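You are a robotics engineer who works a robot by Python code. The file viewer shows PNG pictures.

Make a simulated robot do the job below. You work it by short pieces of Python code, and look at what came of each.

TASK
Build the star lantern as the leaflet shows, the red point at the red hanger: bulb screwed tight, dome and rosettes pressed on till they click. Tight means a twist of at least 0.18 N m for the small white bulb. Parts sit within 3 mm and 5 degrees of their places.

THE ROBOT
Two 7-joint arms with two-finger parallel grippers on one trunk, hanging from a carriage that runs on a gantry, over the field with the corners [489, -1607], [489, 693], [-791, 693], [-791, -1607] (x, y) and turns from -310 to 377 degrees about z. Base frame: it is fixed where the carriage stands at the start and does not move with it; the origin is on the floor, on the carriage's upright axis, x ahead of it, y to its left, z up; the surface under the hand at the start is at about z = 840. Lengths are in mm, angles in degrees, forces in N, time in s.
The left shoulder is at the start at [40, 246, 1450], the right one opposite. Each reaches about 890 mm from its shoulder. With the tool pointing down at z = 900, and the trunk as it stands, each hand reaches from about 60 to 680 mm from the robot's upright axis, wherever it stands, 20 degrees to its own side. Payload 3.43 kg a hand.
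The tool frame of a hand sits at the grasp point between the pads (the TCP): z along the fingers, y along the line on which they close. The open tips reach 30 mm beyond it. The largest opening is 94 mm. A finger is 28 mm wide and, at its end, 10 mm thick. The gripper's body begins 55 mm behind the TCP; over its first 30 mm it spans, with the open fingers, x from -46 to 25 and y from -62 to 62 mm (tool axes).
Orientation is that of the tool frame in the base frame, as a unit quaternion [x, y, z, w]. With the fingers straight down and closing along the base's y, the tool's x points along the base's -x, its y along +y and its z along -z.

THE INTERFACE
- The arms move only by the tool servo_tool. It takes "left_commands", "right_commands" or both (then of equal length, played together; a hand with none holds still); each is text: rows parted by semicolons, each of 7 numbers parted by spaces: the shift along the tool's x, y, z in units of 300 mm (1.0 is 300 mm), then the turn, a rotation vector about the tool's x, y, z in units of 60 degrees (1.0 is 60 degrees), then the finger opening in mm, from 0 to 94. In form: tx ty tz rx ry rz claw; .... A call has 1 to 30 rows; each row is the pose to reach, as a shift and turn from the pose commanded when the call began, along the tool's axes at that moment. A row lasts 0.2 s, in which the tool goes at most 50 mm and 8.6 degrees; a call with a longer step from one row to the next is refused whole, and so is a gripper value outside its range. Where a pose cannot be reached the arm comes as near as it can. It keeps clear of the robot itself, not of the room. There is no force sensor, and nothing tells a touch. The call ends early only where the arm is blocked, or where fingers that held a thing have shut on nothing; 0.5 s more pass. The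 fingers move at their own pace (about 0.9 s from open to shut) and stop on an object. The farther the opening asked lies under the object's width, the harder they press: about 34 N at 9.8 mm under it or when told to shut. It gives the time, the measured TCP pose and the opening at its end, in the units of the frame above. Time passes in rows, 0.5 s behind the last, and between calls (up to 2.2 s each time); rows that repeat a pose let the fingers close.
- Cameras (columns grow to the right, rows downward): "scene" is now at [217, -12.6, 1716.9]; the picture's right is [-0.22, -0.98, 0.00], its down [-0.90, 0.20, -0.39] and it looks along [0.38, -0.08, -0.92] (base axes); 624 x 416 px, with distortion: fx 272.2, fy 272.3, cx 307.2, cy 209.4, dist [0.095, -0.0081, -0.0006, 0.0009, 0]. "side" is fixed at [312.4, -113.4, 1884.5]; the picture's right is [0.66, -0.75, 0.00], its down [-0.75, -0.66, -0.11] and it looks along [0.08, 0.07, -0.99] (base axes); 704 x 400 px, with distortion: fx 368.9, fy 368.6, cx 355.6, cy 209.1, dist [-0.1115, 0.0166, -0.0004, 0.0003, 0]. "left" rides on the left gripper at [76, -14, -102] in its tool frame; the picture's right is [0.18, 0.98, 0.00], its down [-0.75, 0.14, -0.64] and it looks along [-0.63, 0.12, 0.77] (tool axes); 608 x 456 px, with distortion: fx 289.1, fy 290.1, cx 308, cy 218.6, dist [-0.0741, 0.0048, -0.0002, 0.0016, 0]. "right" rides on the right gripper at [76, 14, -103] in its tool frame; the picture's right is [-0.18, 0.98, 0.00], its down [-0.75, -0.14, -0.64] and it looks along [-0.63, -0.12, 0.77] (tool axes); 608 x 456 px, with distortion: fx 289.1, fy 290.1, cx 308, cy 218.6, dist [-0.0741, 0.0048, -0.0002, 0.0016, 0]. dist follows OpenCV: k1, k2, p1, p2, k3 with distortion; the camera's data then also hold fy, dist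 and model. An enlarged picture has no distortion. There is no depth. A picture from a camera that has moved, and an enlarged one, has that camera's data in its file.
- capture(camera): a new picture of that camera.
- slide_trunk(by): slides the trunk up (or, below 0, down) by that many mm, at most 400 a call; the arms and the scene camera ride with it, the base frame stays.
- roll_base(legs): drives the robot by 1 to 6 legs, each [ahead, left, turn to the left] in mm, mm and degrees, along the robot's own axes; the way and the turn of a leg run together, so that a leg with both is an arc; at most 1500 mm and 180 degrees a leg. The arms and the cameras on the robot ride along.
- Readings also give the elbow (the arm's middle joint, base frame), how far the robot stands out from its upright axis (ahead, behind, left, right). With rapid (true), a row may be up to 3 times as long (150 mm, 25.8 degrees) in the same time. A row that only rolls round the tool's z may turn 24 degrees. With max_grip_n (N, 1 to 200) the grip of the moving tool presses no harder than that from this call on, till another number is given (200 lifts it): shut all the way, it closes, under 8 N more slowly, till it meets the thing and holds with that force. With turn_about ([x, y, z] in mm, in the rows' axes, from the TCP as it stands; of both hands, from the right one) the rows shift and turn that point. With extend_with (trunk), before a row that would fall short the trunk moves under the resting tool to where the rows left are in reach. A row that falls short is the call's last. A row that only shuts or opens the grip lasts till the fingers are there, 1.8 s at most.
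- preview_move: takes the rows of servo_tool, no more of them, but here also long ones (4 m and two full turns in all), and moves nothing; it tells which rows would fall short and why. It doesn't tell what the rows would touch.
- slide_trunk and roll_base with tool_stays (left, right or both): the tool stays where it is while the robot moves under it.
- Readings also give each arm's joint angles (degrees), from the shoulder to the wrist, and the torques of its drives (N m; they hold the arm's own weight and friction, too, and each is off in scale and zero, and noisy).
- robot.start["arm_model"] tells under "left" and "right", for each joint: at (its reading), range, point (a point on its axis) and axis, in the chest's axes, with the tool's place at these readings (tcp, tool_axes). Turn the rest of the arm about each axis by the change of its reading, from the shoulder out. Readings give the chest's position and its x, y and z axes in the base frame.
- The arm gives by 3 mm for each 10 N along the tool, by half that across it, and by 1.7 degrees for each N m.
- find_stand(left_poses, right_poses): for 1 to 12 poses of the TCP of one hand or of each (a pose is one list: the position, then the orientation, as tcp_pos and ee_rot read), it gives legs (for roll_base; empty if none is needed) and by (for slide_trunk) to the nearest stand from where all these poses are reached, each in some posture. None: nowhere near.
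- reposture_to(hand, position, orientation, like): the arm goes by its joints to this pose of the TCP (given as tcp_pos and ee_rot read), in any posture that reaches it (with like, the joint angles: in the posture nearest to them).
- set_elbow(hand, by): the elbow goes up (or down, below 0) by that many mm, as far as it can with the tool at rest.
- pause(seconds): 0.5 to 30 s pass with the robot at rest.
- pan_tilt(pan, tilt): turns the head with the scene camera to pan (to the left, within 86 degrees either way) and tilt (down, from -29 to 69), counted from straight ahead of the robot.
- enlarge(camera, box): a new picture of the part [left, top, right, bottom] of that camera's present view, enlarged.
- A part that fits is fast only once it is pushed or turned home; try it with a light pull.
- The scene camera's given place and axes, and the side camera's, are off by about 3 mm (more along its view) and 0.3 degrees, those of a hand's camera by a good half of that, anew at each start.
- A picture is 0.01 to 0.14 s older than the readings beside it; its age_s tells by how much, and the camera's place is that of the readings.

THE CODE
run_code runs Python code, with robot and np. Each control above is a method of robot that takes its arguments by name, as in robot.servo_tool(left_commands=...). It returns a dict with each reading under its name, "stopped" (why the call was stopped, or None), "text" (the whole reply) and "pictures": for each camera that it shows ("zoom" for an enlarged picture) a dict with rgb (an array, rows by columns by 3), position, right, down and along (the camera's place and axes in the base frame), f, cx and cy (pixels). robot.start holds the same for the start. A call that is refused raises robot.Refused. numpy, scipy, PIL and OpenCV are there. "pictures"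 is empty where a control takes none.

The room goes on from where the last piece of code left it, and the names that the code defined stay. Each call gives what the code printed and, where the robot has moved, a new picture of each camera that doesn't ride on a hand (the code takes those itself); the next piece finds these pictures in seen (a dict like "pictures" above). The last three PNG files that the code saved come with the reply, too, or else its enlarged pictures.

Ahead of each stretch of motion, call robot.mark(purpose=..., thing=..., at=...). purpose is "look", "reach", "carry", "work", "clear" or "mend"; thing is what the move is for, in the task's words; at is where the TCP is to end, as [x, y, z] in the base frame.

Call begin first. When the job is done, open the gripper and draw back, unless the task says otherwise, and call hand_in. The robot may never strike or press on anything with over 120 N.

Request:
begin()

```text
The code runs in /workdir/runs/start0.
time_s: 0.0
left_tcp_pos: [626.7, 133.4, 1116.0]
left_ee_rot: [0.0, 1.0, 0.0, 0.0]
left_finger_gap: 93.9
left_joint angles: [41.1, -9.1, -1.6, 67.2, -17.5, -109.6, 23.7]
left_joint torques: [21.6, -2.34, -0.67, 8.92, 0.15, -0.1, -0.12]
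left_elbow: [281.8, 192.2, 1219.6]
right_tcp_pos: [472.7, -275.6, 1144.0]
right_ee_rot: [0.0, 1.0, 0.0, 0.0]
right_finger_gap: 94.1
right_joint angles: [89.7, 49.7, -96.4, 103.0, -83.6, -1.7, 143.2]
right_joint torques: [27.18, 0.53, 4.48, 2.15, 0.07, -0.21, -0.01]
right_elbow: [282.9, -484.5, 1445.4]
trunk travel left (down, up): [-763.0, 18.0]
robot x, y, heading: [-5.3, 1.8, -0.3]
stands out: [678.0, 94.0, 312.0, 558.0]
chest position: [0.4, 0.9, 1450.0]
chest axes: [[1.0, 0.0, 0.0], [0.0, 1.0, 0.0], [0.0, 0.0, 1.0]]
head pan, tilt: [-12.4, 66.8]
at 0 s; pictures: scene, side
```

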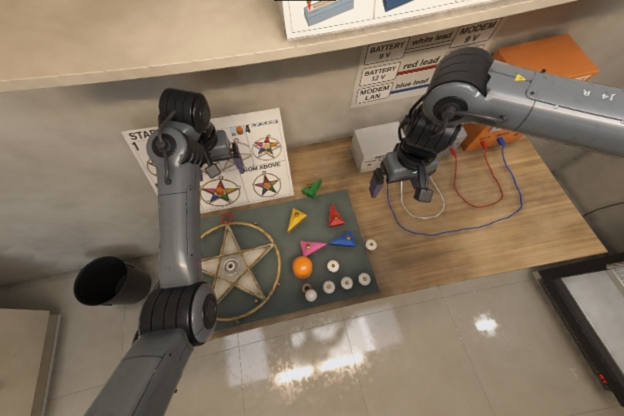

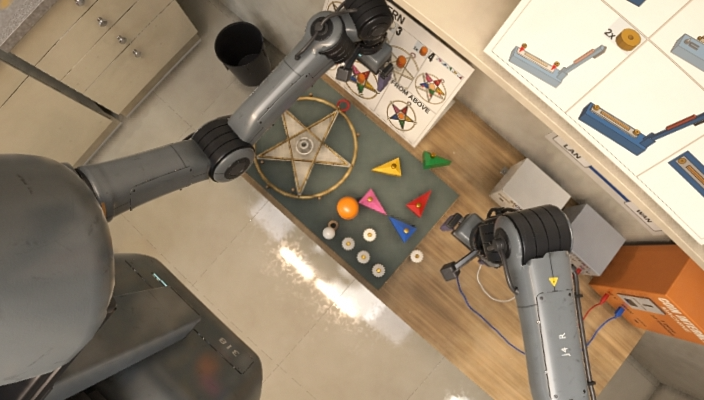

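```python
from PIL import Image
import cv2, json
print(robot.start.keys())
print({k:v for k,v in robot.start.items() if k not in ('pictures','text')})
def save(p,name):
    Image.fromarray(p['rgb']).save(name)
z1=robot.enlarge(camera='scene',box=[115,100,305,225])['pictures']['zoom']; save(z1,'a.png')
z2=robot.enlarge(camera='side',box=[320,0,490,155])['pictures']['zoom']; save(z2,'b.png')
z3=robot.enlarge(camera='side',box=[240,80,470,300])['pictures']['zoom']; save(z3,'c.png')
print({k:(v if k!='rgb' else v.shape) for k,v in z3.items()})
```

```text
dict_keys(['stopped', 'text', 'time_s', 'left_tcp_pos', 'left_ee_rot', 'left_finger_gap', 'left_joint angles', 'left_joint torques', 'left_elbow', 'right_tcp_pos', 'right_ee_rot', 'right_finger_gap', 'right_joint angles', 'right_joint torques', 'right_elbow', 'trunk travel left (down, up)', 'robot x, y, heading', 'stands out', 'chest position', 'chest axes', 'head pan, tilt', 'pictures', 'arm_model'])
{'stopped': None, 'time_s': 0.0, 'left_tcp_pos': [626.7, 133.4, 1116.0], 'left_ee_rot': [0.0, 1.0, 0.0, 0.0], 'left_finger_gap': 93.9, 'left_joint angles': [41.1, -9.1, -1.6, 67.2, -17.5, -109.6, 23.7], 'left_joint torques': [21.6, -2.34, -0.67, 8.92, 0.15, -0.1, -0.12], 'left_elbow': [281.8, 192.2, 1219.6], 'right_tcp_pos': [472.7, -275.6, 1144.0], 'right_ee_rot': [0.0, 1.0, 0.0, 0.0], 'right_finger_gap': 94.1, 'right_joint angles': [89.7, 49.7, -96.4, 103.0, -83.6, -1.7, 143.2], 'right_joint torques': [27.18, 0.53, 4.48, 2.15, 0.07, -0.21, -0.01], 'right_elbow': [282.9, -484.5, 1445.4], 'trunk travel left (down, up)': [-763.0, 18.0], 'robot x, y, heading': [-5.3, 1.8, -0.3], 'stands out': [678.0, 94.0, 312.0, 558.0], 'chest position': [0.4, 0.9, 1450.0], 'chest axes': [[1.0, 0.0, 0.0], [0.0, 1.0, 0.0], [0.0, 0.0, 1.0]], 'head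 pan, tilt': [-12.4, 66.8], 'arm_model': {'left': {'at': [41.12, -9.1, -1.58, 67.18, -17.47, -109.64, 23.72], 'range': [[-66.0, 170.0], [-23.0, 147.0], [-147.0, 147.0], [2.0, 144.0], [-84.0, 84.0], [-115.0, 115.0], [-172.0, 172.0]], 'point': [[40.0, 173.2, 0.0], [40.0, 246.2, 0.0], [106.0, 230.1, -75.6], [283.5, 191.7, -231.3], [560.1, 163.0, -170.0], [627.5, 133.4, -143.8], [627.5, 133.4, -198.8]], 'axis': [[0.0, -1.0, 0.0], [0.7533, 0.0, 0.6577], [-0.6494, 0.1581, 0.7438], [-0.1248, -0.987, 0.1009], [-0.3077, 0.1352, 0.9418], [-0.4022, -0.9155, 0.0], [0.0, 0.0, 1.0]], 'slides': [False, False, False, False, False, False, False], 'tcp': [627.5, 133.4, -333.8], 'tool_axes': [[-1.0, 0.0, 0.0], [0.0, 1.0, 0.0], [0.0, 0.0, -1.0]]}, 'right': {'at': [89.72, 49.73, -96.37, 103.01, -83.65, -1.66, 143.24], 'range': [[-66.0, 170.0], [-23.0, 147.0], [-147.0, 147.0], [2.0, 144.0], [-84.0, 84.0], [-115.0, 115.0], [-172.0, 172.0]], 'point': [[40.0, -173.2, 0.0], [40.0, -246.2, 0.0], [105.7, -323.7, -0.3], [282.7, -484.6, -4.7], [475.5, -277.6, -37.0], [473.7, -276.2, -115.1], [473.6, -276.3, -170.1]], 'axis': [[0.0, -1.0, 0.0], [-0.0049, 0.0, -1.0], [0.6464, -0.763, -0.0032], [0.0896, 0.0718, 0.9934], [0.8004, -0.5988, -0.029], [0.5991, 0.8007, -0.0005], [-0.0003, -0.0004, -1.0]], 'slides': [False, False, False, False, False, False, False], 'tcp': [473.6, -276.3, -305.1], 'tool_axes': [[-1.0, 0.0007, 0.0003], [0.0007, 1.0, -0.0004], [-0.0003, -0.0004, -1.0]]}}}
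{'position': array([ 312.4, -113.4, 1884.5]), 'right': array([ 0.6601, -0.7512,  0.    ]), 'down': array([-0.7471, -0.6564, -0.1051]), 'along': array([ 0.079 ,  0.0694, -0.9945]), 'f': 649.8, 'cx': 353.1, 'cy': 233.3, 'age_s': 0.081, 'rgb': (397, 704, 3)}
at 0 s; pictures: a.png, b.png, c.png
```

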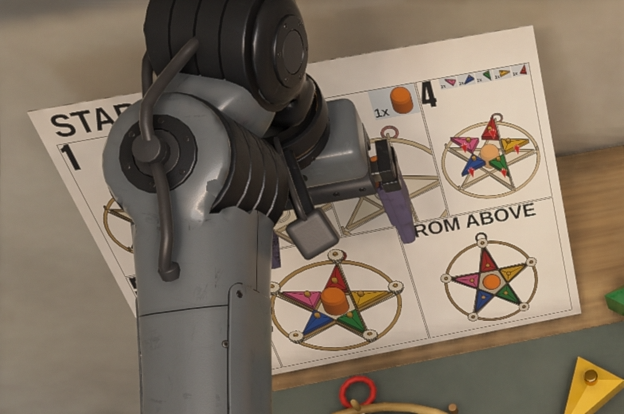

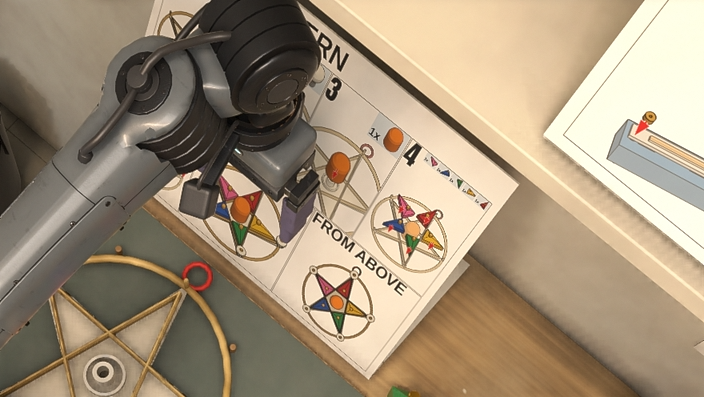

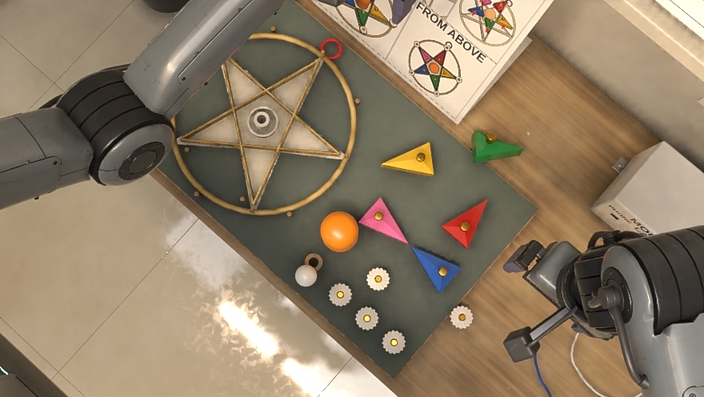

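```python
l=robot.capture(camera='left')['pictures']['left']; save(l,'a.png')
r=robot.capture(camera='right')['pictures']['right']; save(r,'b.png')
print({k:(v if k!='rgb' else v.shape) for k,v in l.items()})
z3=robot.enlarge(camera='scene',box=[190,170,390,330])['pictures']['zoom']; save(z3,'c.png')
```

```text
{'position': array([ 551.6,  118.6, 1219.3]), 'right': array([-0.1837,  0.983 ,  0.0013]), 'down': array([0.7544, 0.1401, 0.6413]), 'along': array([ 0.6302,  0.1188, -0.7673]), 'f': 289.1, 'cx': 308.0, 'cy': 218.6, 'fy': 290.1, 'dist': array([-0.0741,  0.0048, -0.0002,  0.0016,  0.    ]), 'model': 'radial', 'age_s': 0.025, 'rgb': (456, 608, 3)}
at 0 s; pictures: a.png, b.png, c.png
```

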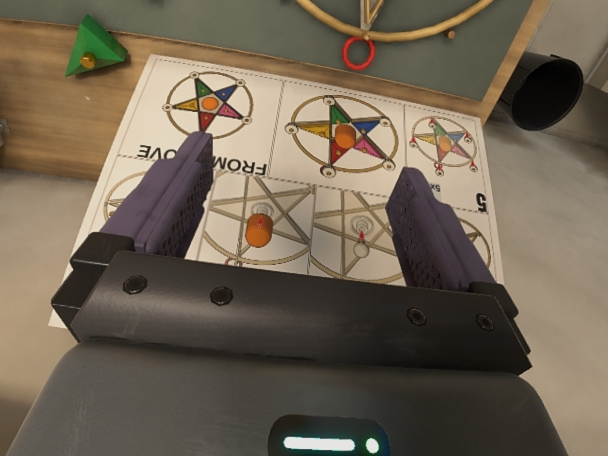

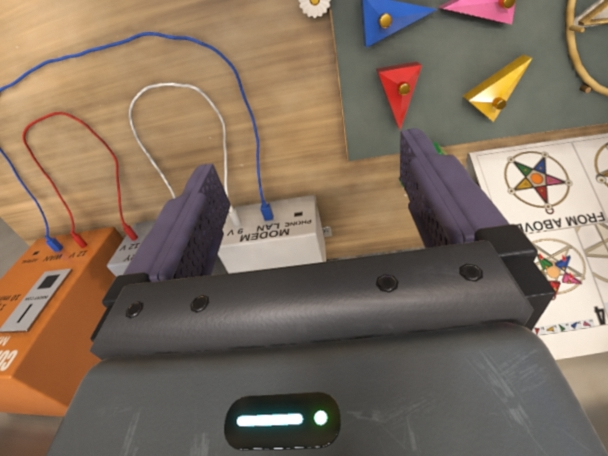

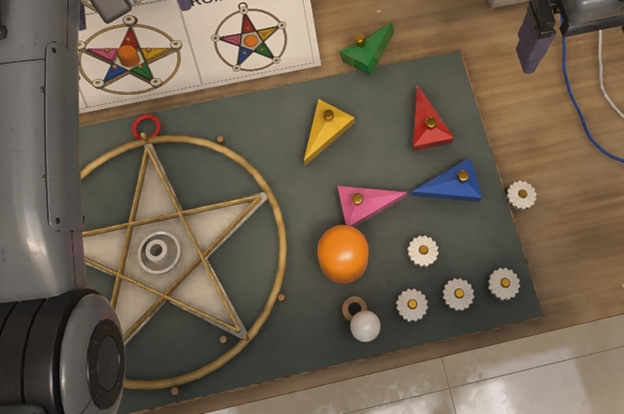

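```python
def zoom(cam,box,name=None,rot=False):
    p=robot.enlarge(camera=cam,box=box)['pictures']['zoom']
    if name:
        im=p['rgb']
        if rot: im=im[::-1,::-1]
        Image.fromarray(np.ascontiguousarray(im)).save(name)
    return p
zoom('left',[190,165,420,290],'a.png',True)
zoom('left',[275,80,500,220],'b.png',True)
zoom('left',[140,55,290,160],'c.png',True)
```

```text
at 0 s; pictures: a.png, b.png, c.png
```

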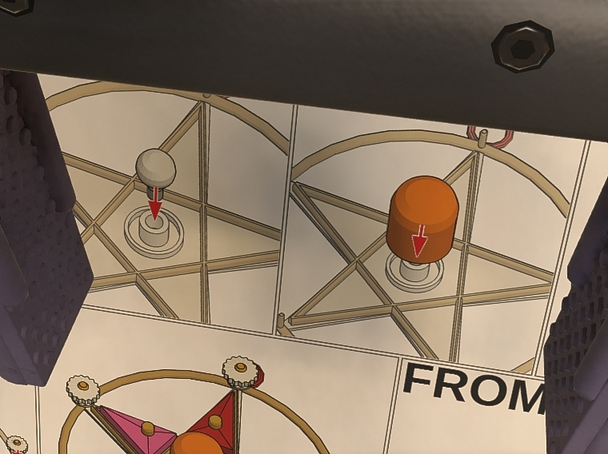

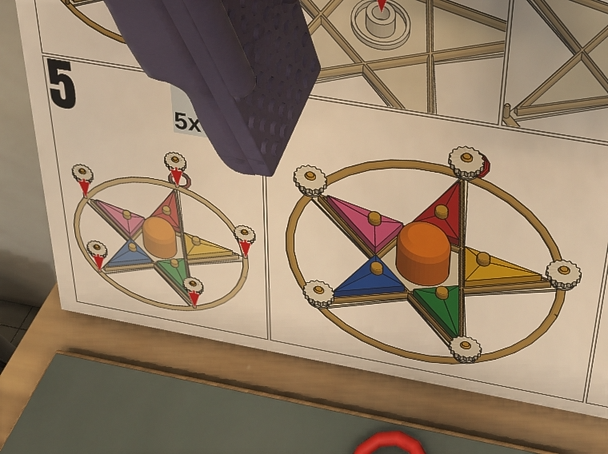

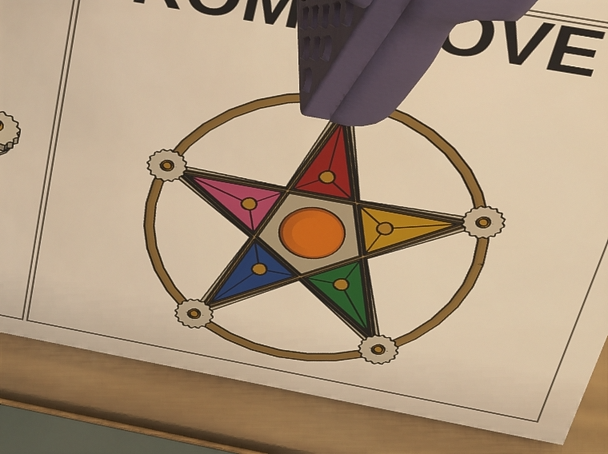

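```python
zoom('scene',[238,110,290,162],'a.png')
zoom('side',[315,185,395,265],'b.png')
zoom('scene',[283,250,353,310],'c.png')
```

```text
at 0 s; pictures: a.png, b.png, c.png
```

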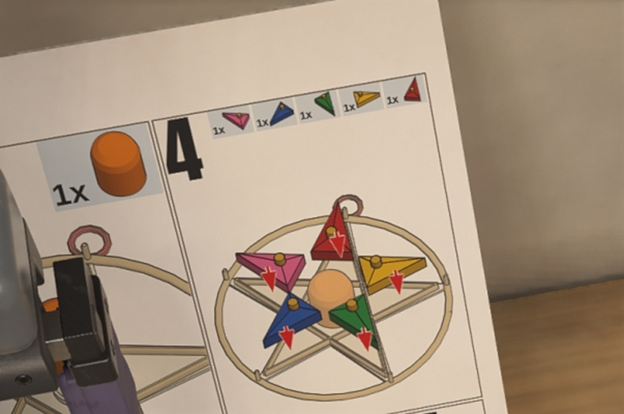

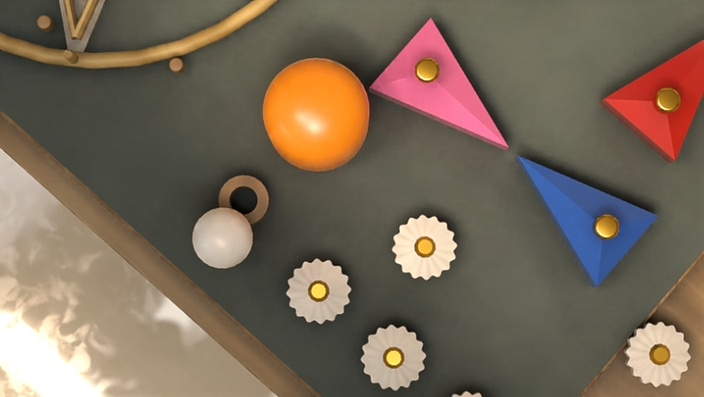

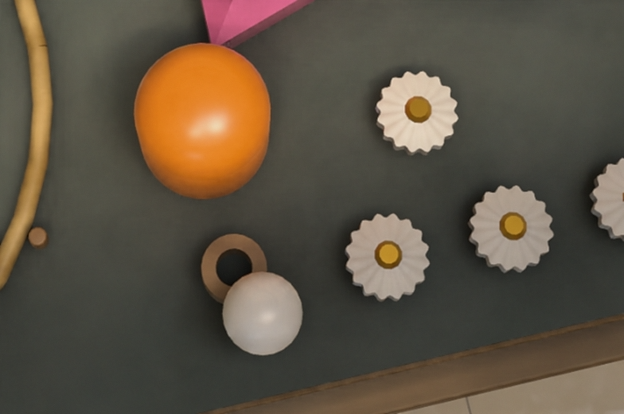

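```python
zs1=zoom('side',[250,90,370,205],'a.png')
zoom('side',[405,140,465,180],'b.png')
zoom('left',[50,5,150,85],'c.png',True)
```

```text
at 0 s; pictures: a.png, b.png, c.png
```

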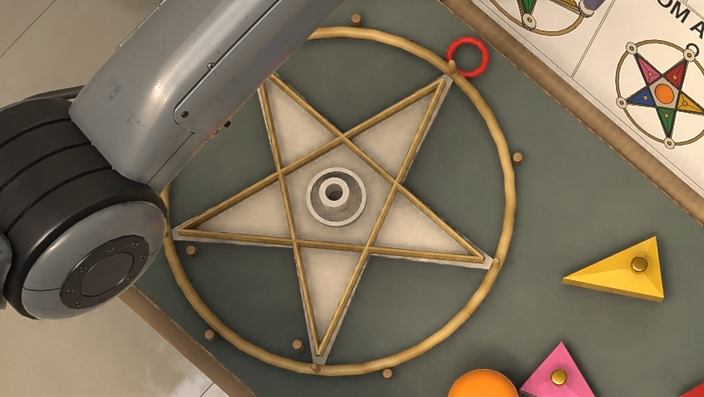

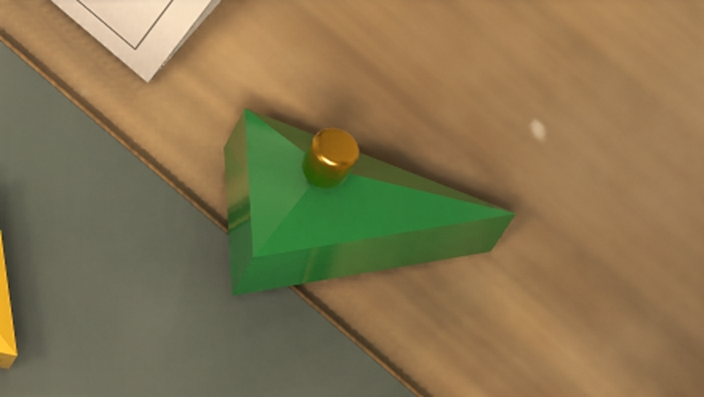

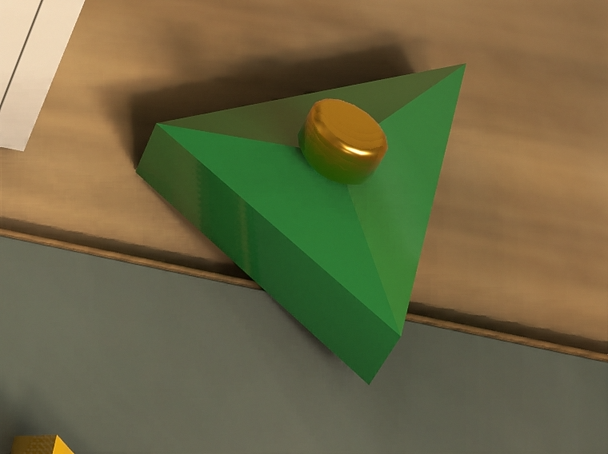

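```python
from scipy.spatial.transform import Rotation as Rot, Slerp
from PIL import ImageDraw
np.set_printoptions(precision=2,suppress=True,linewidth=160)
def Kof(p): return np.array([[p['f'],0,p['cx']],[0,p.get('fy',p['f']),p['cy']],[0,0,1.]])
def Rof(p):
    M=np.array([p['right'],p['down'],p['along']],float); U,_,Vt=np.linalg.svd(M); return U@Vt
def ray(p,u,v):
    d=p.get('dist')
    if d is not None and np.any(np.array(d)):
        xy=cv2.undistortPointsIter(np.array([[[u,v]]],float),Kof(p),np.array(d,float),None,None,(3,50,1e-9))[0,0]
    else: xy=[(u-p['cx'])/p['f'],(v-p['cy'])/p.get('fy',p['f'])]
    w=Rof(p).T@np.array([xy[0],xy[1],1.]); return np.array(p['position'],float),w/np.linalg.norm(w)
def proj(p,X):
    X=np.atleast_2d(np.array(X,float)); c=(X-np.array(p['position']))@Rof(p).T
    d=p.get('dist'); d=np.zeros(5) if d is None else np.array(d,float)
    return cv2.projectPoints(c.reshape(-1,1,3),np.zeros(3),np.zeros(3),Kof(p),d)[0].reshape(-1,2).squeeze()
def onz(p,u,v,z):
    o,d=ray(p,u,v); return o+d*(z-o[2])/d[2]
def tri(*obs):
    A=np.zeros((3,3));b=np.zeros(3);rs=[]
    for p,u,v in obs:
        o,d=ray(p,u,v); M=np.eye(3)-np.outer(d,d); A+=M;b+=M@o;rs.append((o,M))
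    X=np.linalg.solve(A,b); return X,np.array([np.linalg.norm(M@(X-o)) for o,M in rs])
def cap(cam,name=None,rot=False):
    p=robot.capture(camera=cam)['pictures'][cam]
    if name:
        im=p['rgb'][::-1,::-1] if rot else p['rgb']
        Image.fromarray(np.ascontiguousarray(im)).save(name)
    return p
def zoomat(cam,X,halfmm,name=None,base=None):
    p=base or cap(cam)
    uv=proj(p,X); dist=np.linalg.norm(np.array(X)-p['position']); 
    H,W=p['rgb'].shape[:2]
    hh=max(halfmm/dist*p['f'],H/12); hw=hh*W/H
    hh=min(hh,H/2);hw=min(hw,W/2)
    cu=np.clip(uv[0],hw,W-hw); cv_=np.clip(uv[1],hh,H-hh)
    return zoom(cam,[int(round(cu-hw)),int(round(cv_-hh)),int(round(cu+hw)),int(round(cv_+hh))],name)
S0=robot.start['pictures']
zr=zoom('right',[350,0,550,150],'a.png')
zs=zoom('side',[355,150,450,250],'b.png')
zc=zoom('scene',[280,195,365,262],'c.png')
```

```text
at 0 s; pictures: a.png, b.png, c.png
```

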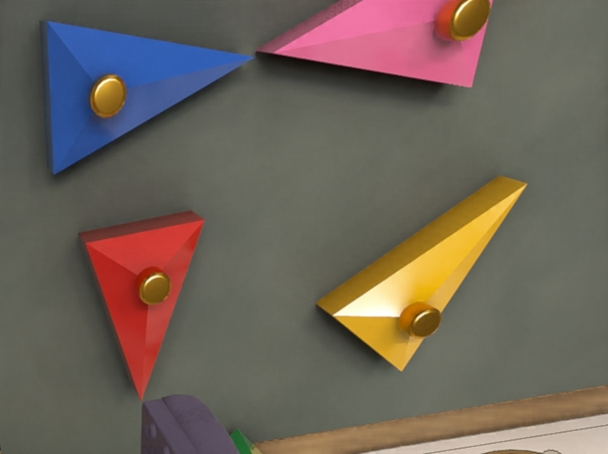

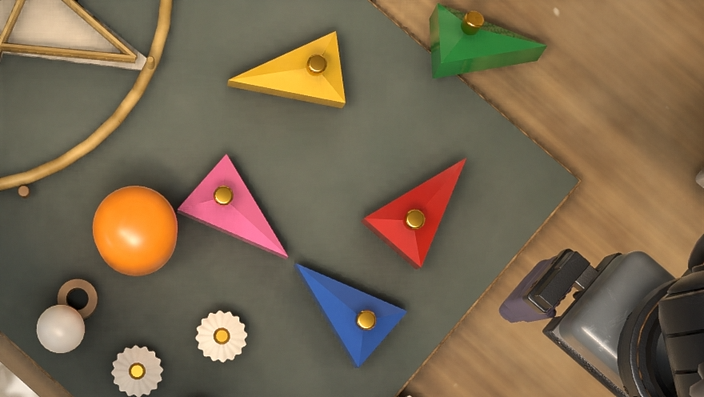

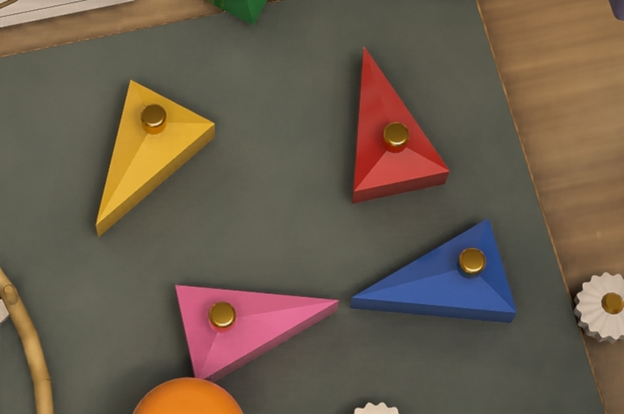

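```python
obs={'blueK':((108,95),(367,320),(472,260)),'redK':((154,287),(416,219),(396,134)),'yelK':((426,321),(317,63),(153,115)),'pinkK':((470,17),(224,195),(222,314)),
'blueTip':((255,58),(297,263),(351,299)),'blueA':((48,22),(358,367),(515,313)),'blueB':((55,174),(406,311),(487,220)),
'redTip':((141,401),(466,158),(364,46)),'redA':((81,243),(420,267),(449,172)),'redB':((204,220),(365,218),(353,192)),
'yelTip':((527,184),(228,81),(96,225)),'yelA':((332,316),(346,102),(215,124)),'yelB':((402,371),(336,31),(131,80)),
'yelTipBot':((502,176),(229,86),(98,236)),'yelAbot':((317,304),(344,108),(214,137))}
P={}
for k,(a,b,c) in obs.items():
    X,e=tri((zr,*a),(zs,*b),(zc,*c)); P[k]=X; print(k,X,e)
for c in ['blue','red','yel']:
    print(c,np.linalg.norm(P[c+'Tip']-P[c+'A']),np.linalg.norm(P[c+'Tip']-P[c+'B']),np.linalg.norm(P[c+'B']-P[c+'A']))
zs2=zoom('side',[310,200,370,250],'a.png')
zc2=zoom('scene',[285,265,337,305],'b.png')
zs3=zoom('side',[275,125,335,165],'c.png')
```

```text
blueK [ 436.93 -189.5   904.88] [1.67 3.97 2.54]
redK [ 511.25 -170.03  901.52] [2.25 3.83 3.15]
yelK [550.32 -48.41 896.77] [2.3  4.04 4.02]
pinkK [438.44 -60.72 897.83] [1.22 4.16 3.28]
blueTip [ 437.99 -128.65  879.17] [1.03 3.57 2.64]
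blueA [ 411.37 -207.35  884.8 ] [1.73 4.14 2.63]
blueB [ 461.82 -207.21  885.66] [1.7  4.09 2.46]
redTip [ 571.46 -169.74  882.14] [2.19 4.   3.56]
redA [ 492.53 -195.96  879.87] [2.24 4.81 3.12]
redB [ 493.06 -143.91  879.83] [1.45 3.76 2.76]
yelTip [504.93  -8.03 876.05] [1.2  4.17 3.44]
yelA [547.2  -80.83 877.1 ] [1.55 4.18 3.51]
yelB [581.74 -41.93 876.69] [1.74 3.93 3.69]
yelTipBot [505.11  -8.36 858.48] [1.19 3.28 2.84]
yelAbot [546.84 -80.93 859.79] [1.36 3.15 2.72]
blue 83.27077455034006 82.35455397645666 50.46138202129943
red 83.201547798636 82.57550824256862 52.054622387017325
yel 84.18188463624699 83.9562027640883 52.02076350813867
at 0 s; pictures: a.png, b.png, c.png
```

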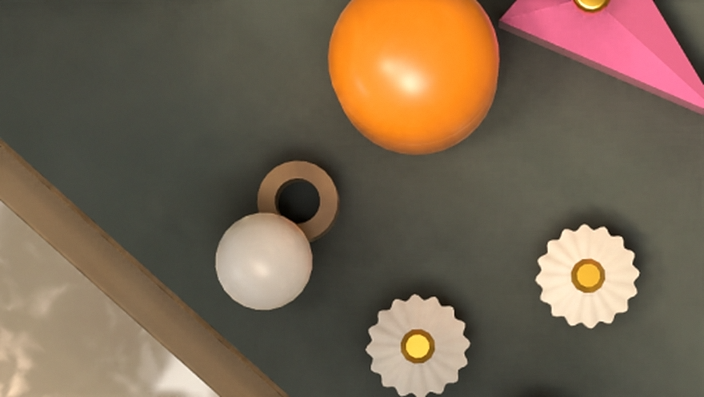

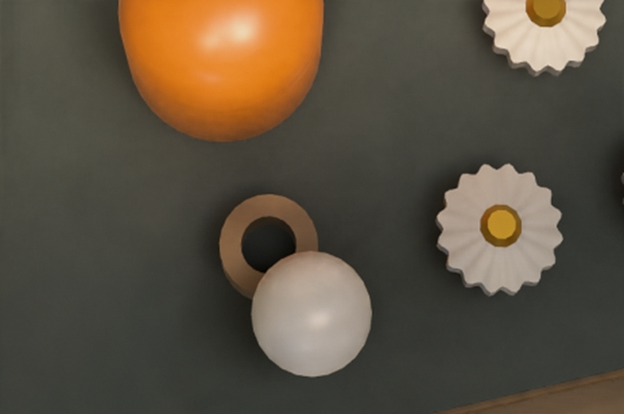

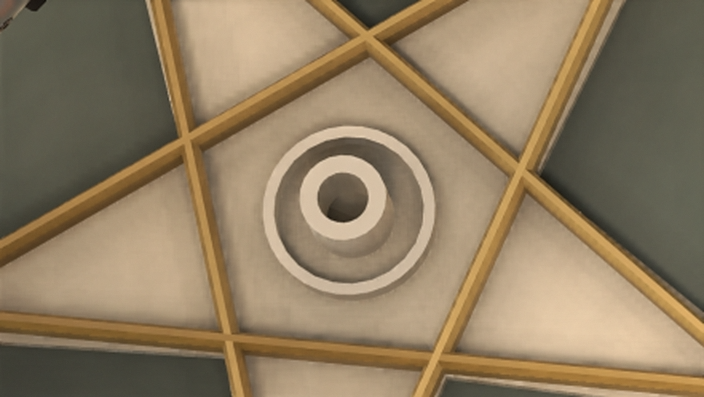

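```python
print('bulb',tri((zs2,264,261),(zc2,312,314)), onz(zs2,264,261,895), onz(zc2,312,314,895))
print('ring',tri((zs2,298,200),(zc2,269,244)), onz(zs2,298,200,870), onz(zc2,269,244,870))
print('ros',tri((zs2,418,346),(zc2,501,224)), onz(zs2,418,346,875), onz(zc2,501,224,875))
print('socket',onz(zs3,343,197,890),'seat',onz(zs3,349,210,868))
for uv in [(451,63),(496,261),(316,366),(166,232)]: print('pin',onz(zs1,*uv,880))
for k,uv in dict(dome=(347,208),r1=(348,243),r2=(363,257),r3=(378,270),r4=(369,235),r5=(417,256),green=(433,155)).items(): print(k,onz(S0['side'],*uv,880))
# shelf edge and leaflet corners
for z in (1300,1400,1450,1500):
    print(z,onz(S0['scene'],290,44,z),onz(S0['scene'],150,66,z),onz(S0['side'],480,62,z),onz(S0['side'],600,162,z))
print('leaflet top right',tri((S0['scene'],279,108),(S0['side'],474,68)))
print('leaflet bottom right',tri((S0['scene'],294,194),(S0['side'],416,147),(l,151,54),(r,469,152)))
print('board corner',tri((S0['scene'],346,190),(S0['side'],459,198),(r,348,160)))
zl=zoom('left',[290,0,470,90],'a.png',True)
zr2=zoom('right',[285,0,361,40],'b.png',True)
zs4=zoom('side',[395,240,440,275],'c.png')
```

```text
bulb (array([294.21, -38.15, 936.7 ]), array([2.43, 2.43])) [295.22 -33.05 895.  ] [296.5 -41.3 895. ]
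ring (array([316.45, -31.49, 915.46]), array([2.45, 2.45])) [318.42 -25.8  870.  ] [320.27 -34.42 870.  ]
ros (array([306.74, -93.3 , 925.49]), array([2.09, 2.09])) [308.07 -90.75 875.  ] [310.82 -99.95 875.  ]
socket [431.78 182.77 890.  ] seat [432.7  185.41 868.  ]
pin [579.53 186.43 880.  ]
pin [477.8  46.7 880. ]
pin [315.63  99.28 880.  ]
pin [316.57 267.08 880.  ]
dome [378.9  -23.62 880.  ]
r1 [308.97 -88.95 880.  ]
r2 [ 307.37 -144.48  880.  ]
r3 [ 307.75 -198.01  880.  ]
r4 [ 362.97 -117.49  880.  ]
r5 [ 405.91 -253.12  880.  ]
green [ 649.84 -105.53  880.  ]
1300 [ 777.87  -98.16 1300.  ] [ 767.33  191.6  1300.  ] [ 690.85  -65.3  1300.  ] [ 694.27 -332.2  1300.  ]
1400 [ 643.33  -77.63 1400.  ] [ 635.33  142.62 1400.  ] [ 626.1   -73.53 1400.  ] [ 628.94 -294.77 1400.  ]
1450 [ 576.07  -67.37 1450.  ] [ 569.32  118.13 1450.  ] [ 593.73  -77.64 1450.  ] [ 596.27 -276.05 1450.  ]
1500 [ 508.8   -57.11 1500.  ] [ 503.32   93.64 1500.  ] [ 561.35  -81.76 1500.  ] [ 563.6  -257.33 1500.  ]
leaflet top right (array([ 779.12,  -53.3 , 1128.03]), array([3.71, 3.71]))
leaflet bottom right (array([645.29, -54.84, 845.48]), array([6.38, 2.38, 2.02, 4.46]))
board corner (array([ 612.65, -240.97,  863.2 ]), array([4.03, 3.19, 1.93]))
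at 0 s; pictures: a.png, b.png, c.png
```

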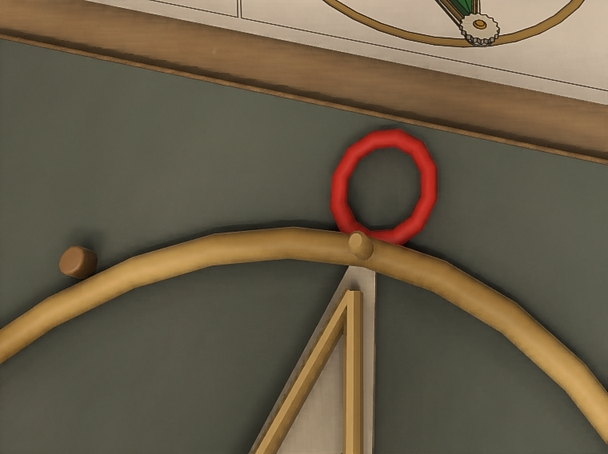

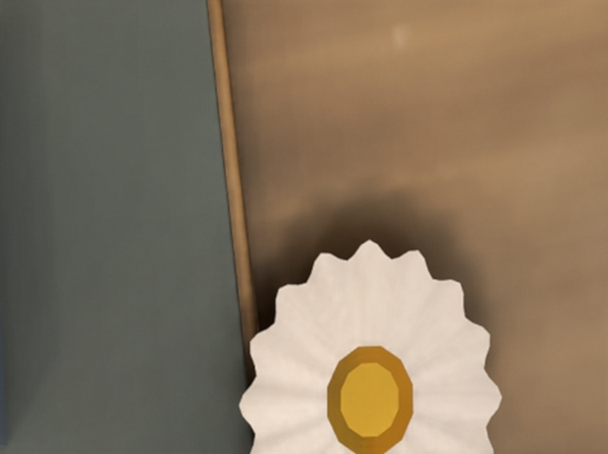

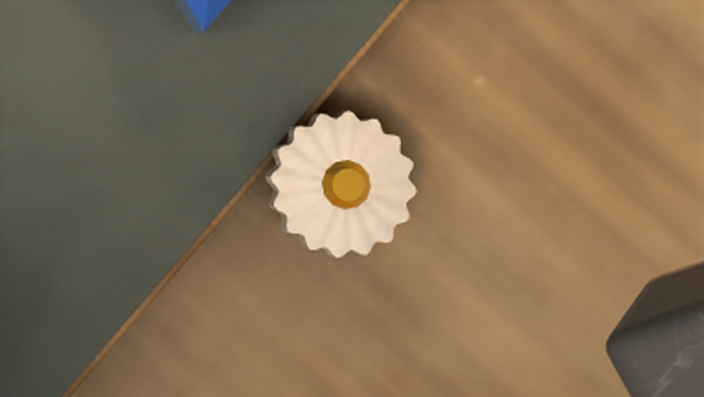

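```python
R0=Rot.from_quat([0,1,0,0])
def Rq(q): return Rot.from_rotvec(np.radians([q[4],q[5],0]))*Rot.from_euler('z',q[3],degrees=True)*R0
def Q(p,yaw,g,tilt=(0,0)): return np.array([p[0],p[1],p[2],yaw,tilt[0],tilt[1],g],float)
cmd={'left':Q(robot.start['left_tcp_pos'],0,94),'right':Q(robot.start['right_tcp_pos'],0,94)}
last=robot.start
def plan(hand,wps,blend=30,vmax=46,wmax=8.2,ease=True):
    # wps: list of q or (q, mm per row on the way to it)
    qs=[cmd[hand].copy()];vs=[]
    for w in wps:
        if isinstance(w,tuple): qs.append(np.array(w[0],float));vs.append(w[1])
        else: qs.append(np.array(w,float));vs.append(vmax)
    n=len(qs); L=[max(np.linalg.norm(qs[i+1][:3]-qs[i][:3]),1e-6) for i in range(n-1)]
    bl=blend if hasattr(blend,'__len__') else [blend]*(n-2)
    D=[qs[0]];V=[]
    def line(a,b,v):
        for s in np.linspace(0,1,41)[1:]: D.append(a+(b-a)*s);V.append(v)
    for i in range(1,n-1):
        a=qs[i]+(qs[i-1]-qs[i])*min(.5,bl[i-1]/L[i-1]); b=qs[i]+(qs[i+1]-qs[i])*min(.5,bl[i-1]/L[i])
        line(D[-1],a,vs[i-1])
        for s in np.linspace(0,1,21)[1:]: D.append((1-s)**2*a+2*s*(1-s)*qs[i]+s*s*b);V.append(vs[i-1]*(1-s)+vs[i]*s)
    line(D[-1],qs[-1],vs[-1])
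    D=np.array(D);V=np.array(V)
    Rs=Rot.from_rotvec(np.radians(np.c_[D[:,4:6],np.zeros(len(D))]))*Rot.from_euler('z',D[:,3:4],degrees=True)
    dp=np.linalg.norm(np.diff(D[:,:3],axis=0),axis=1); da=np.degrees((Rs[1:]*Rs[:-1].inv()).magnitude())
    dt=np.maximum.reduce([dp/V,da/wmax,np.abs(np.diff(D[:,6]))/20])+1e-9
    t=np.r_[0,np.cumsum(dt)];T=t[-1]
    N=max(1,int(np.ceil(T-1e-4)))
    w=np.ones(N)
    if ease and T>2:
        N=int(np.ceil(T+1)); w=np.ones(N); w[0]=w[-1]=.5
    ts=np.cumsum(w)/w.sum()*T
    return np.array([[np.interp(s,t,D[:,k]) for k in range(7)] for s in ts])
def rows(hand,qs):
    q0=cmd[hand];Ri=Rq(q0).inv();out=[]
    for q in qs:
        s=Ri.apply(q[:3]-q0[:3])/300; rv=np.degrees((Ri*Rq(q)).as_rotvec())/60
        if np.allclose(q[4:6],q0[4:6]): rv=np.array([0,0,-(q[3]-q0[3])/60])
        out.append(' '.join('%.6f'%x for x in [*s,*rv])+' %.1f'%np.clip(q[6],0,94))
    return '; '.join(out)
def pose(hand,res=None):
    res=res or last
    return np.array(res[hand+'_tcp_pos'],float),Rot.from_quat(res[hand+'_ee_rot'])
def report(hand):
    p,R=pose(hand)
    print(hand,'t',last['time_s'],'tcp',p,'err',p-cmd[hand][:3],'rot err',np.degrees((R*Rq(cmd[hand]).inv()).as_rotvec()),'gap',last[hand+'_finger_gap'],'stopped',last['stopped'])
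    print('   q',last[hand+'_joint angles'],'tau',last[hand+'_joint torques'],'elbow',last[hand+'_elbow'],'chest',last['chest position'])
LOG=[]
def send(hand,qs,quiet=False,**kw):
    global last
    assert len(qs)<=30,len(qs)
    last=robot.servo_tool(**{hand+'_commands':rows(hand,qs)},**kw)
    cmd[hand]=np.array(qs[-1],float)
    LOG.append((hand,cmd[hand].copy(),{k:v for k,v in last.items() if k!='pictures'}))
    if not quiet: report(hand)
    if last['stopped']: print(last['text']); raise RuntimeError('stopped: %s'%last['stopped'])
    return last
def move(hand,wps,blend=30,vmax=46,ease=True,**kw): return send(hand,plan(hand,wps,blend,vmax,ease=ease),**kw)
def prev(hand,wps,blend=30,vmax=46):
    qs=plan(hand,wps,blend,vmax); n=len(qs)
    if n>30: qs=qs[np.linspace(0,n-1,30).round().astype(int)]
    res=robot.preview_move(**{hand+'_commands':rows(hand,qs)}); print(n,'rows:',res['text']); return res
print('cabinet',onz(S0['side'],195,30,0),onz(S0['side'],80,160,0),onz(S0['side'],20,25,900),onz(S0['scene'],60,315,0),onz(S0['scene'],50,312,900))
qL=Q([420,205,995],-90,94,(-50,0))
print(Rq(qL).as_matrix())
res=prev('left',[qL]); print(res.keys())
```

```text
cabinet [ 629.33 1385.64    0.  ] [-347.9  1357.48    0.  ] [ 121.36 1175.63  900.  ] [ 608.23 1304.      0.  ] [417.08 638.36 900.  ]
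[[-0.    1.    0.  ]
 [ 0.64  0.   -0.77]
 [-0.77 -0.   -0.64]]
14 rows: left hand would fall short: row 2, 3, 4, 5, 6, 7, 8, 9, 10, 11, 12, 13, 14 (row 2: the arm would meet the robot's body; short by 8.0 mm and 3.0 degrees; another posture of the arm reaches the last pose; with extend_with the robot looks for a place from which the rows are in reach)
dict_keys(['stopped', 'text', 'left hand would fall short', 'pictures'])
at 0 s; pictures: scene, side
```

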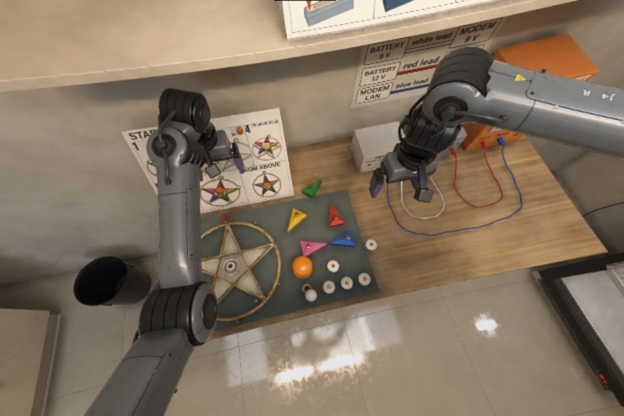

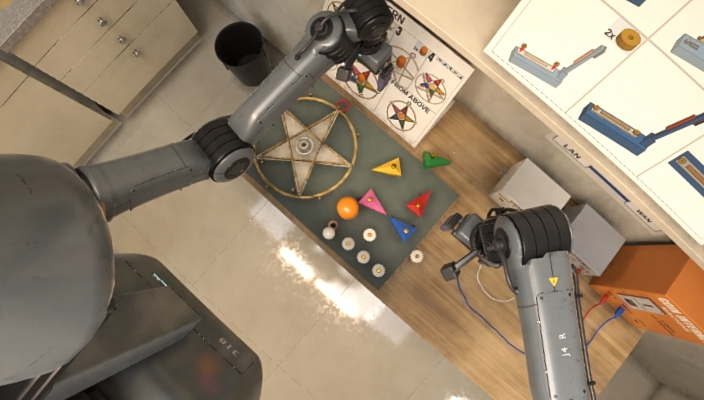

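```python
for w in ([Q([590,150,1040],0,94,(-10,0)),qL],[Q([560,170,1030],-10,94,(-25,0)),qL],[Q([520,170,1020],0,94,(-20,0)),qL]):
    prev('left',w,blend=60)
```

```text
15 rows: left hand would fall short: row 4, 5, 6, 7, 8, 9, 10, 11, 12, 13, 14, 15 (row 4: the arm would meet the robot's body; short by 18.0 mm and 8.0 degrees; another posture of the arm reaches the last pose; with extend_with the robot looks for a place from which the rows are in reach)
15 rows: left hand would fall short: row 3, 4, 5, 6, 7, 8, 9, 10, 11, 12, 13, 14, 15 (row 3: the arm would meet the robot's body; short by 32.0 mm and 8.0 degrees; another posture of the arm reaches the last pose; with extend_with the robot looks for a place from which the rows are in reach)
16 rows: left hand would fall short: row 3, 4, 5, 6, 7, 8, 9, 10, 11, 12, 13, 14, 15, 16 (row 3: the arm would meet the robot's body; short by 44.0 mm and 6.0 degrees; another posture of the arm reaches the last pose; with extend_with the robot looks for a place from which the rows are in reach)
at 0 s; pictures: scene, side
```

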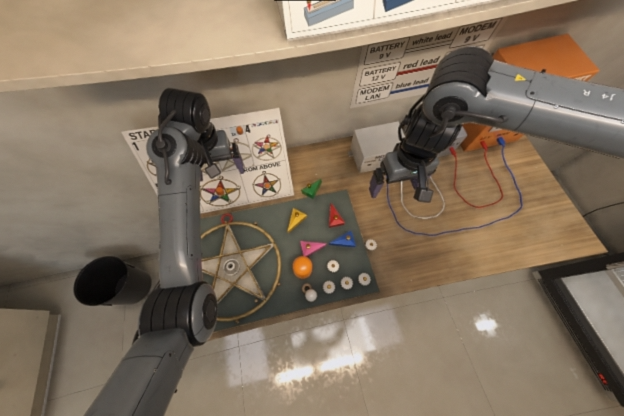

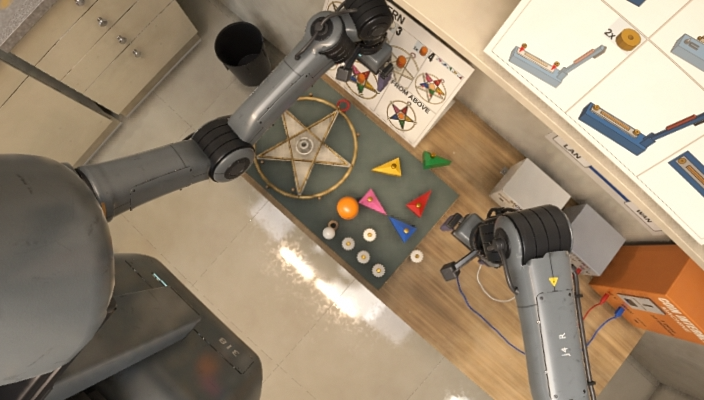

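```python
AM=robot.start['arm_model']
def fk(hand,ang,chest=None):
    m=AM[hand];R=np.eye(3);t=np.zeros(3);pts=[];axs=[]
    for a0,a,p,ax in zip(m['at'],ang,m['point'],m['axis']):
        p=np.array(p);ax=np.array(ax)/np.linalg.norm(ax)
        pts.append(R@p+t);axs.append(R@ax)
        Rj=Rot.from_rotvec(ax*np.radians(a-a0)).as_matrix()
        t=R@(p-Rj@p)+t;R=R@Rj
    c=np.array(last['chest position'] if chest is None else chest)
    return R@np.array(m['tcp'])+t+c,R@np.array(m['tool_axes']).T,np.array(pts)+c,np.array(axs)
c=cmd['left']
for name,d in dict(down=[0,0,-100,0,0,0,0],back=[-100,0,0,0,0,0,0],left=[0,100,0,0,0,0,0],yaw=[0,0,0,-90,0,0,0],tilt=[0,0,0,0,-30,0,0],backdown=[-150,0,-110,0,0,0,0],bdl=[-150,70,-110,0,0,0,0],bdly=[-150,70,-110,-90,0,0,0],bdlyt=[-150,70,-110,-90,0,-25,0]).items():
    print(name,end=' ');prev('left',[c+np.array(d)])
```

```text
down 4 rows: every row is in reach
back 4 rows: left hand would fall short: row 2, 3, 4 (row 2: the arm would meet the robot's body; short by 33.0 mm and 0.0 degrees; another posture of the arm reaches the last pose; with extend_with the robot looks for a place from which the rows are in reach)
left 4 rows: every row is in reach
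yaw 12 rows: left hand would fall short: row 3, 4, 5, 6, 7, 8, 9, 10, 11, 12 (row 3: the arm would meet the robot's body; short by 0.0 mm and 5.0 degrees; another posture of the arm reaches the last pose; with extend_with the robot looks for a place from which the rows are in reach)
tilt 5 rows: every row is in reach
backdown 6 rows: every row is in reach
bdl 6 rows: every row is in reach
bdly 12 rows: left hand would fall short: row 2, 3, 4, 5, 6, 7, 8, 9, 10, 11, 12 (row 2: the arm would meet the robot's body; short by 5.0 mm and 2.0 degrees; another posture of the arm reaches the last pose; with extend_with the robot looks for a place from which the rows are in reach)
bdlyt 13 rows: left hand would fall short: row 3, 4, 5, 6, 7, 8, 9, 10, 11, 12, 13 (row 3: the arm would meet the robot's body; short by 17.0 mm and 8.0 degrees; another posture of the arm reaches the last pose; with extend_with the robot looks for a place from which the rows are in reach)
at 0 s; pictures: scene, side
```

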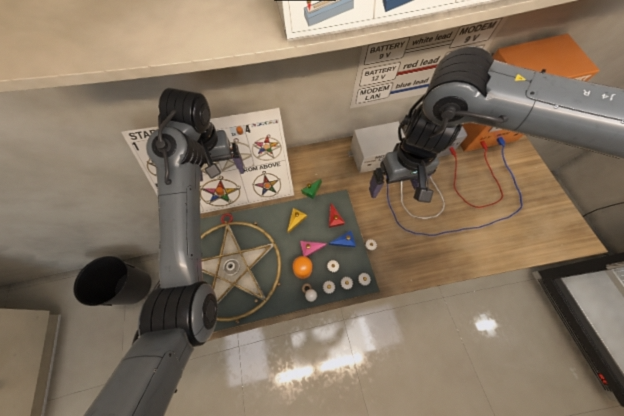

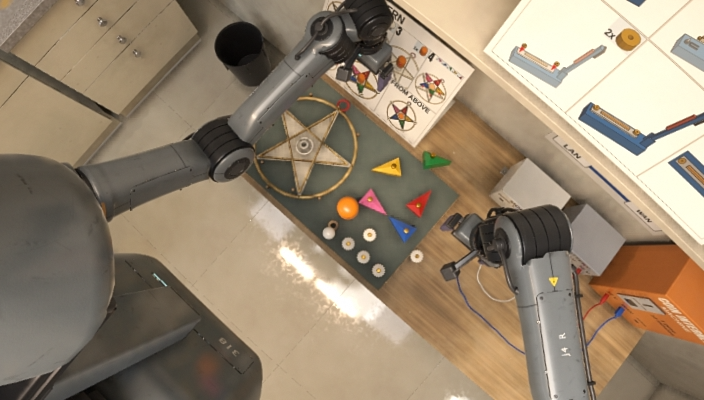

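```python
for w in ([Q([470,170,1000],0,94,(0,-15)),qL],[Q([470,170,1000],0,94,(0,-20)),Q([450,190,995],-60,94,(-15,-20)),qL],[Q([600,150,1080],0,94,(0,-20)),Q([500,190,1010],-60,94,(-15,-20)),qL],[Q([600,150,1080],0,94,(0,-20)),Q([500,190,1010],-70,94,(-10,-25)),qL],[Q([420,205,1000],90,94,(-80,0))]):
    prev('left',w,blend=60)
```

```text
17 rows: left hand would fall short: row 13, 14, 15, 16, 17 (row 13: the arm would meet the robot's body; short by 3.0 mm and 5.0 degrees; another posture of the arm reaches the last pose; with extend_with the robot looks for a place from which the rows are in reach)
17 rows: left hand would fall short: row 10, 11, 12, 13, 14, 15, 16, 17 (row 10: the arm would meet the robot's body; short by 3.0 mm and 5.0 degrees; another posture of the arm reaches the last pose; with extend_with the robot looks for a place from which the rows are in reach)
16 rows: left hand would fall short: row 9, 10, 11, 12, 13, 14, 15, 16 (row 9: the arm would meet the robot's body; short by 17.0 mm and 8.0 degrees; another posture of the arm reaches the last pose; with extend_with the robot looks for a place from which the rows are in reach)
17 rows: every row is in reach
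16 rows: left hand would fall short: row 5, 6, 7, 8, 9, 10, 11, 12, 13, 14, 15, 16 (row 5: the arm would meet the robot's body; short by 18.0 mm and 9.0 degrees; another posture of the arm reaches the last pose; with extend_with the robot looks for a place from which the rows are in reach)
at 0 s; pictures: scene, side
```

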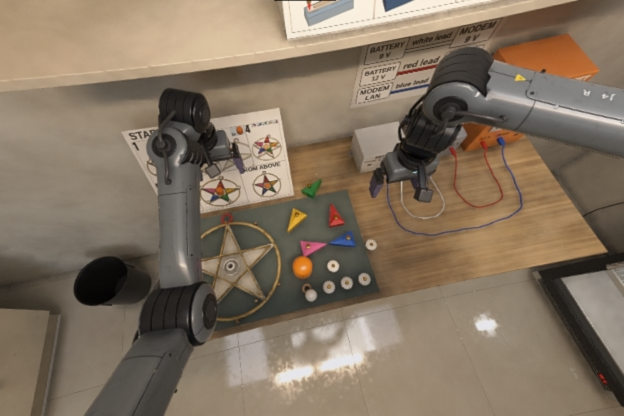

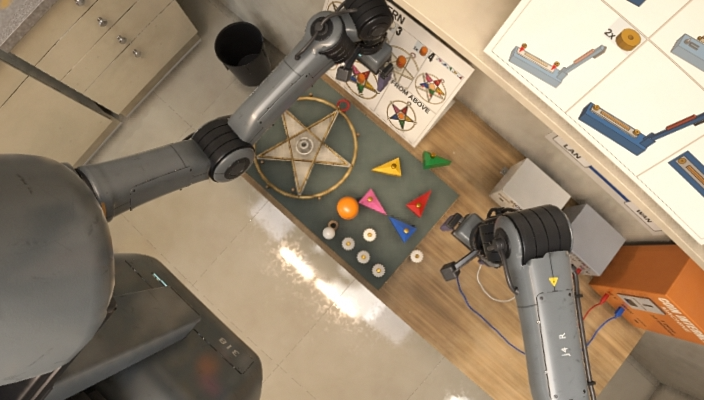

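```python
robot.mark(purpose='clear',thing='leaflet',at=list(qL[:3]))
move('left',[Q([600,150,1080],0,94,(0,-20)),Q([500,190,1010],-70,94,(-10,-25)),qL],blend=60)
l1=cap('left','a.png',True)
zoom('scene',[115,100,305,225],'b.png')
zoom('side',[290,0,490,155],'c.png')
```

```text
left t 4.8 tcp [421.1 204.8 993.9] err [ 1.1 -0.2 -1.1] rot err [-0.3   0.14  0.11] gap 93.9 stopped None
   q [16.4, 40.3, -22.7, 85.4, -77.9, 2.5, 8.0] tau [13.08, 8.66, 7.06, 6.05, 0.26, 0.69, -0.1] elbow [143.9, 455.5, 1203.9] chest [0.5, 0.9, 1450.5]
at 5 s; pictures: scene, side, a.png, b.png, c.png
```

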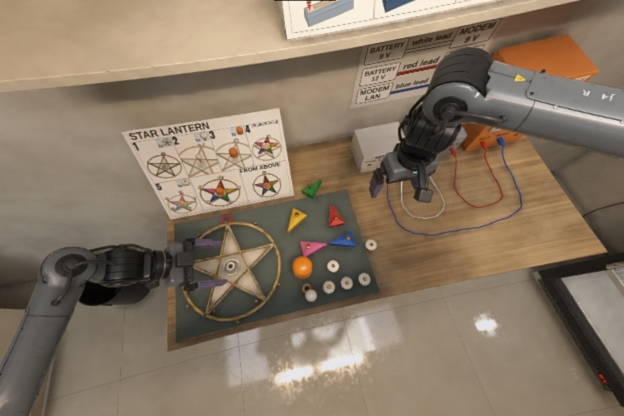

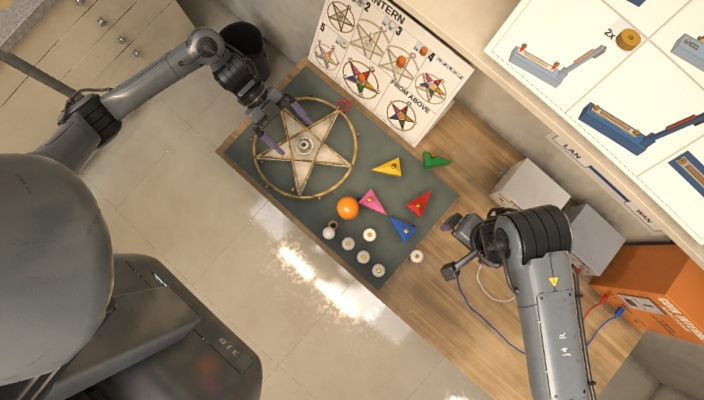

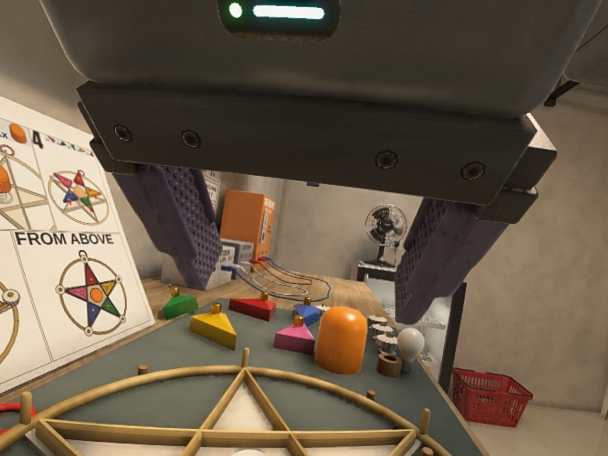

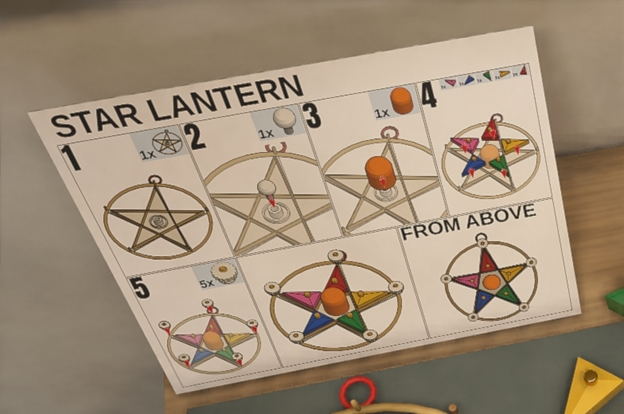

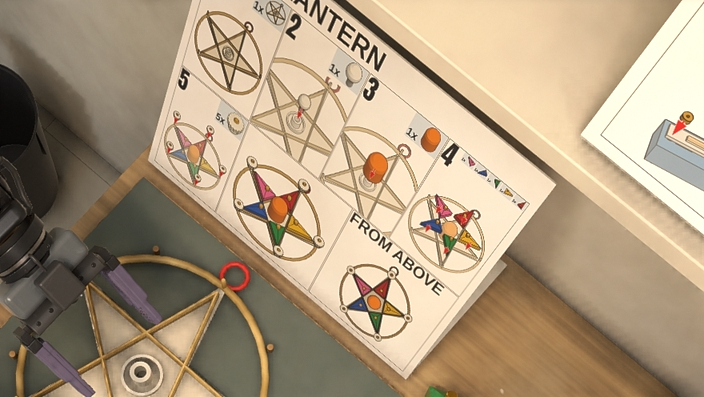

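```python
def flip(p):
    p=dict(p);H,W=p['rgb'].shape[:2]
    p['rgb']=np.ascontiguousarray(p['rgb'][::-1,::-1]);p['right']=-np.array(p['right']);p['down']=-np.array(p['down']);p['cx']=W-1-p['cx'];p['cy']=H-1-p['cy']
    if p.get('dist') is not None: d=np.array(p['dist'],float);d[2:4]*=-1;p['dist']=d
    p['flipped']=True
    return p
def tag(p,cam):
    p['cam']=cam
    if cam in('left','right'): p['tool']=pose(cam)
    return p
def fz(cam,box,name=None):
    # box in the upright (turned by 180 degrees) picture of a hand camera
    p=tag(flip(robot.enlarge(camera=cam,box=[608-box[2],456-box[3],608-box[0],456-box[1]])['pictures']['zoom']),cam)
    if name: save(p,name)
    return p
def fcap(cam,name=None):
    p=tag(flip(robot.capture(camera=cam)['pictures'][cam]),cam)
    if name: save(p,name)
    return p
A1=fz('left',[310,295,440,392],'a.png')
A2=fz('left',[152,275,262,372],'b.png')
A3=fz('left',[228,280,338,362],'c.png')
```

```text
at 5 s; pictures: a.png, b.png, c.png
```

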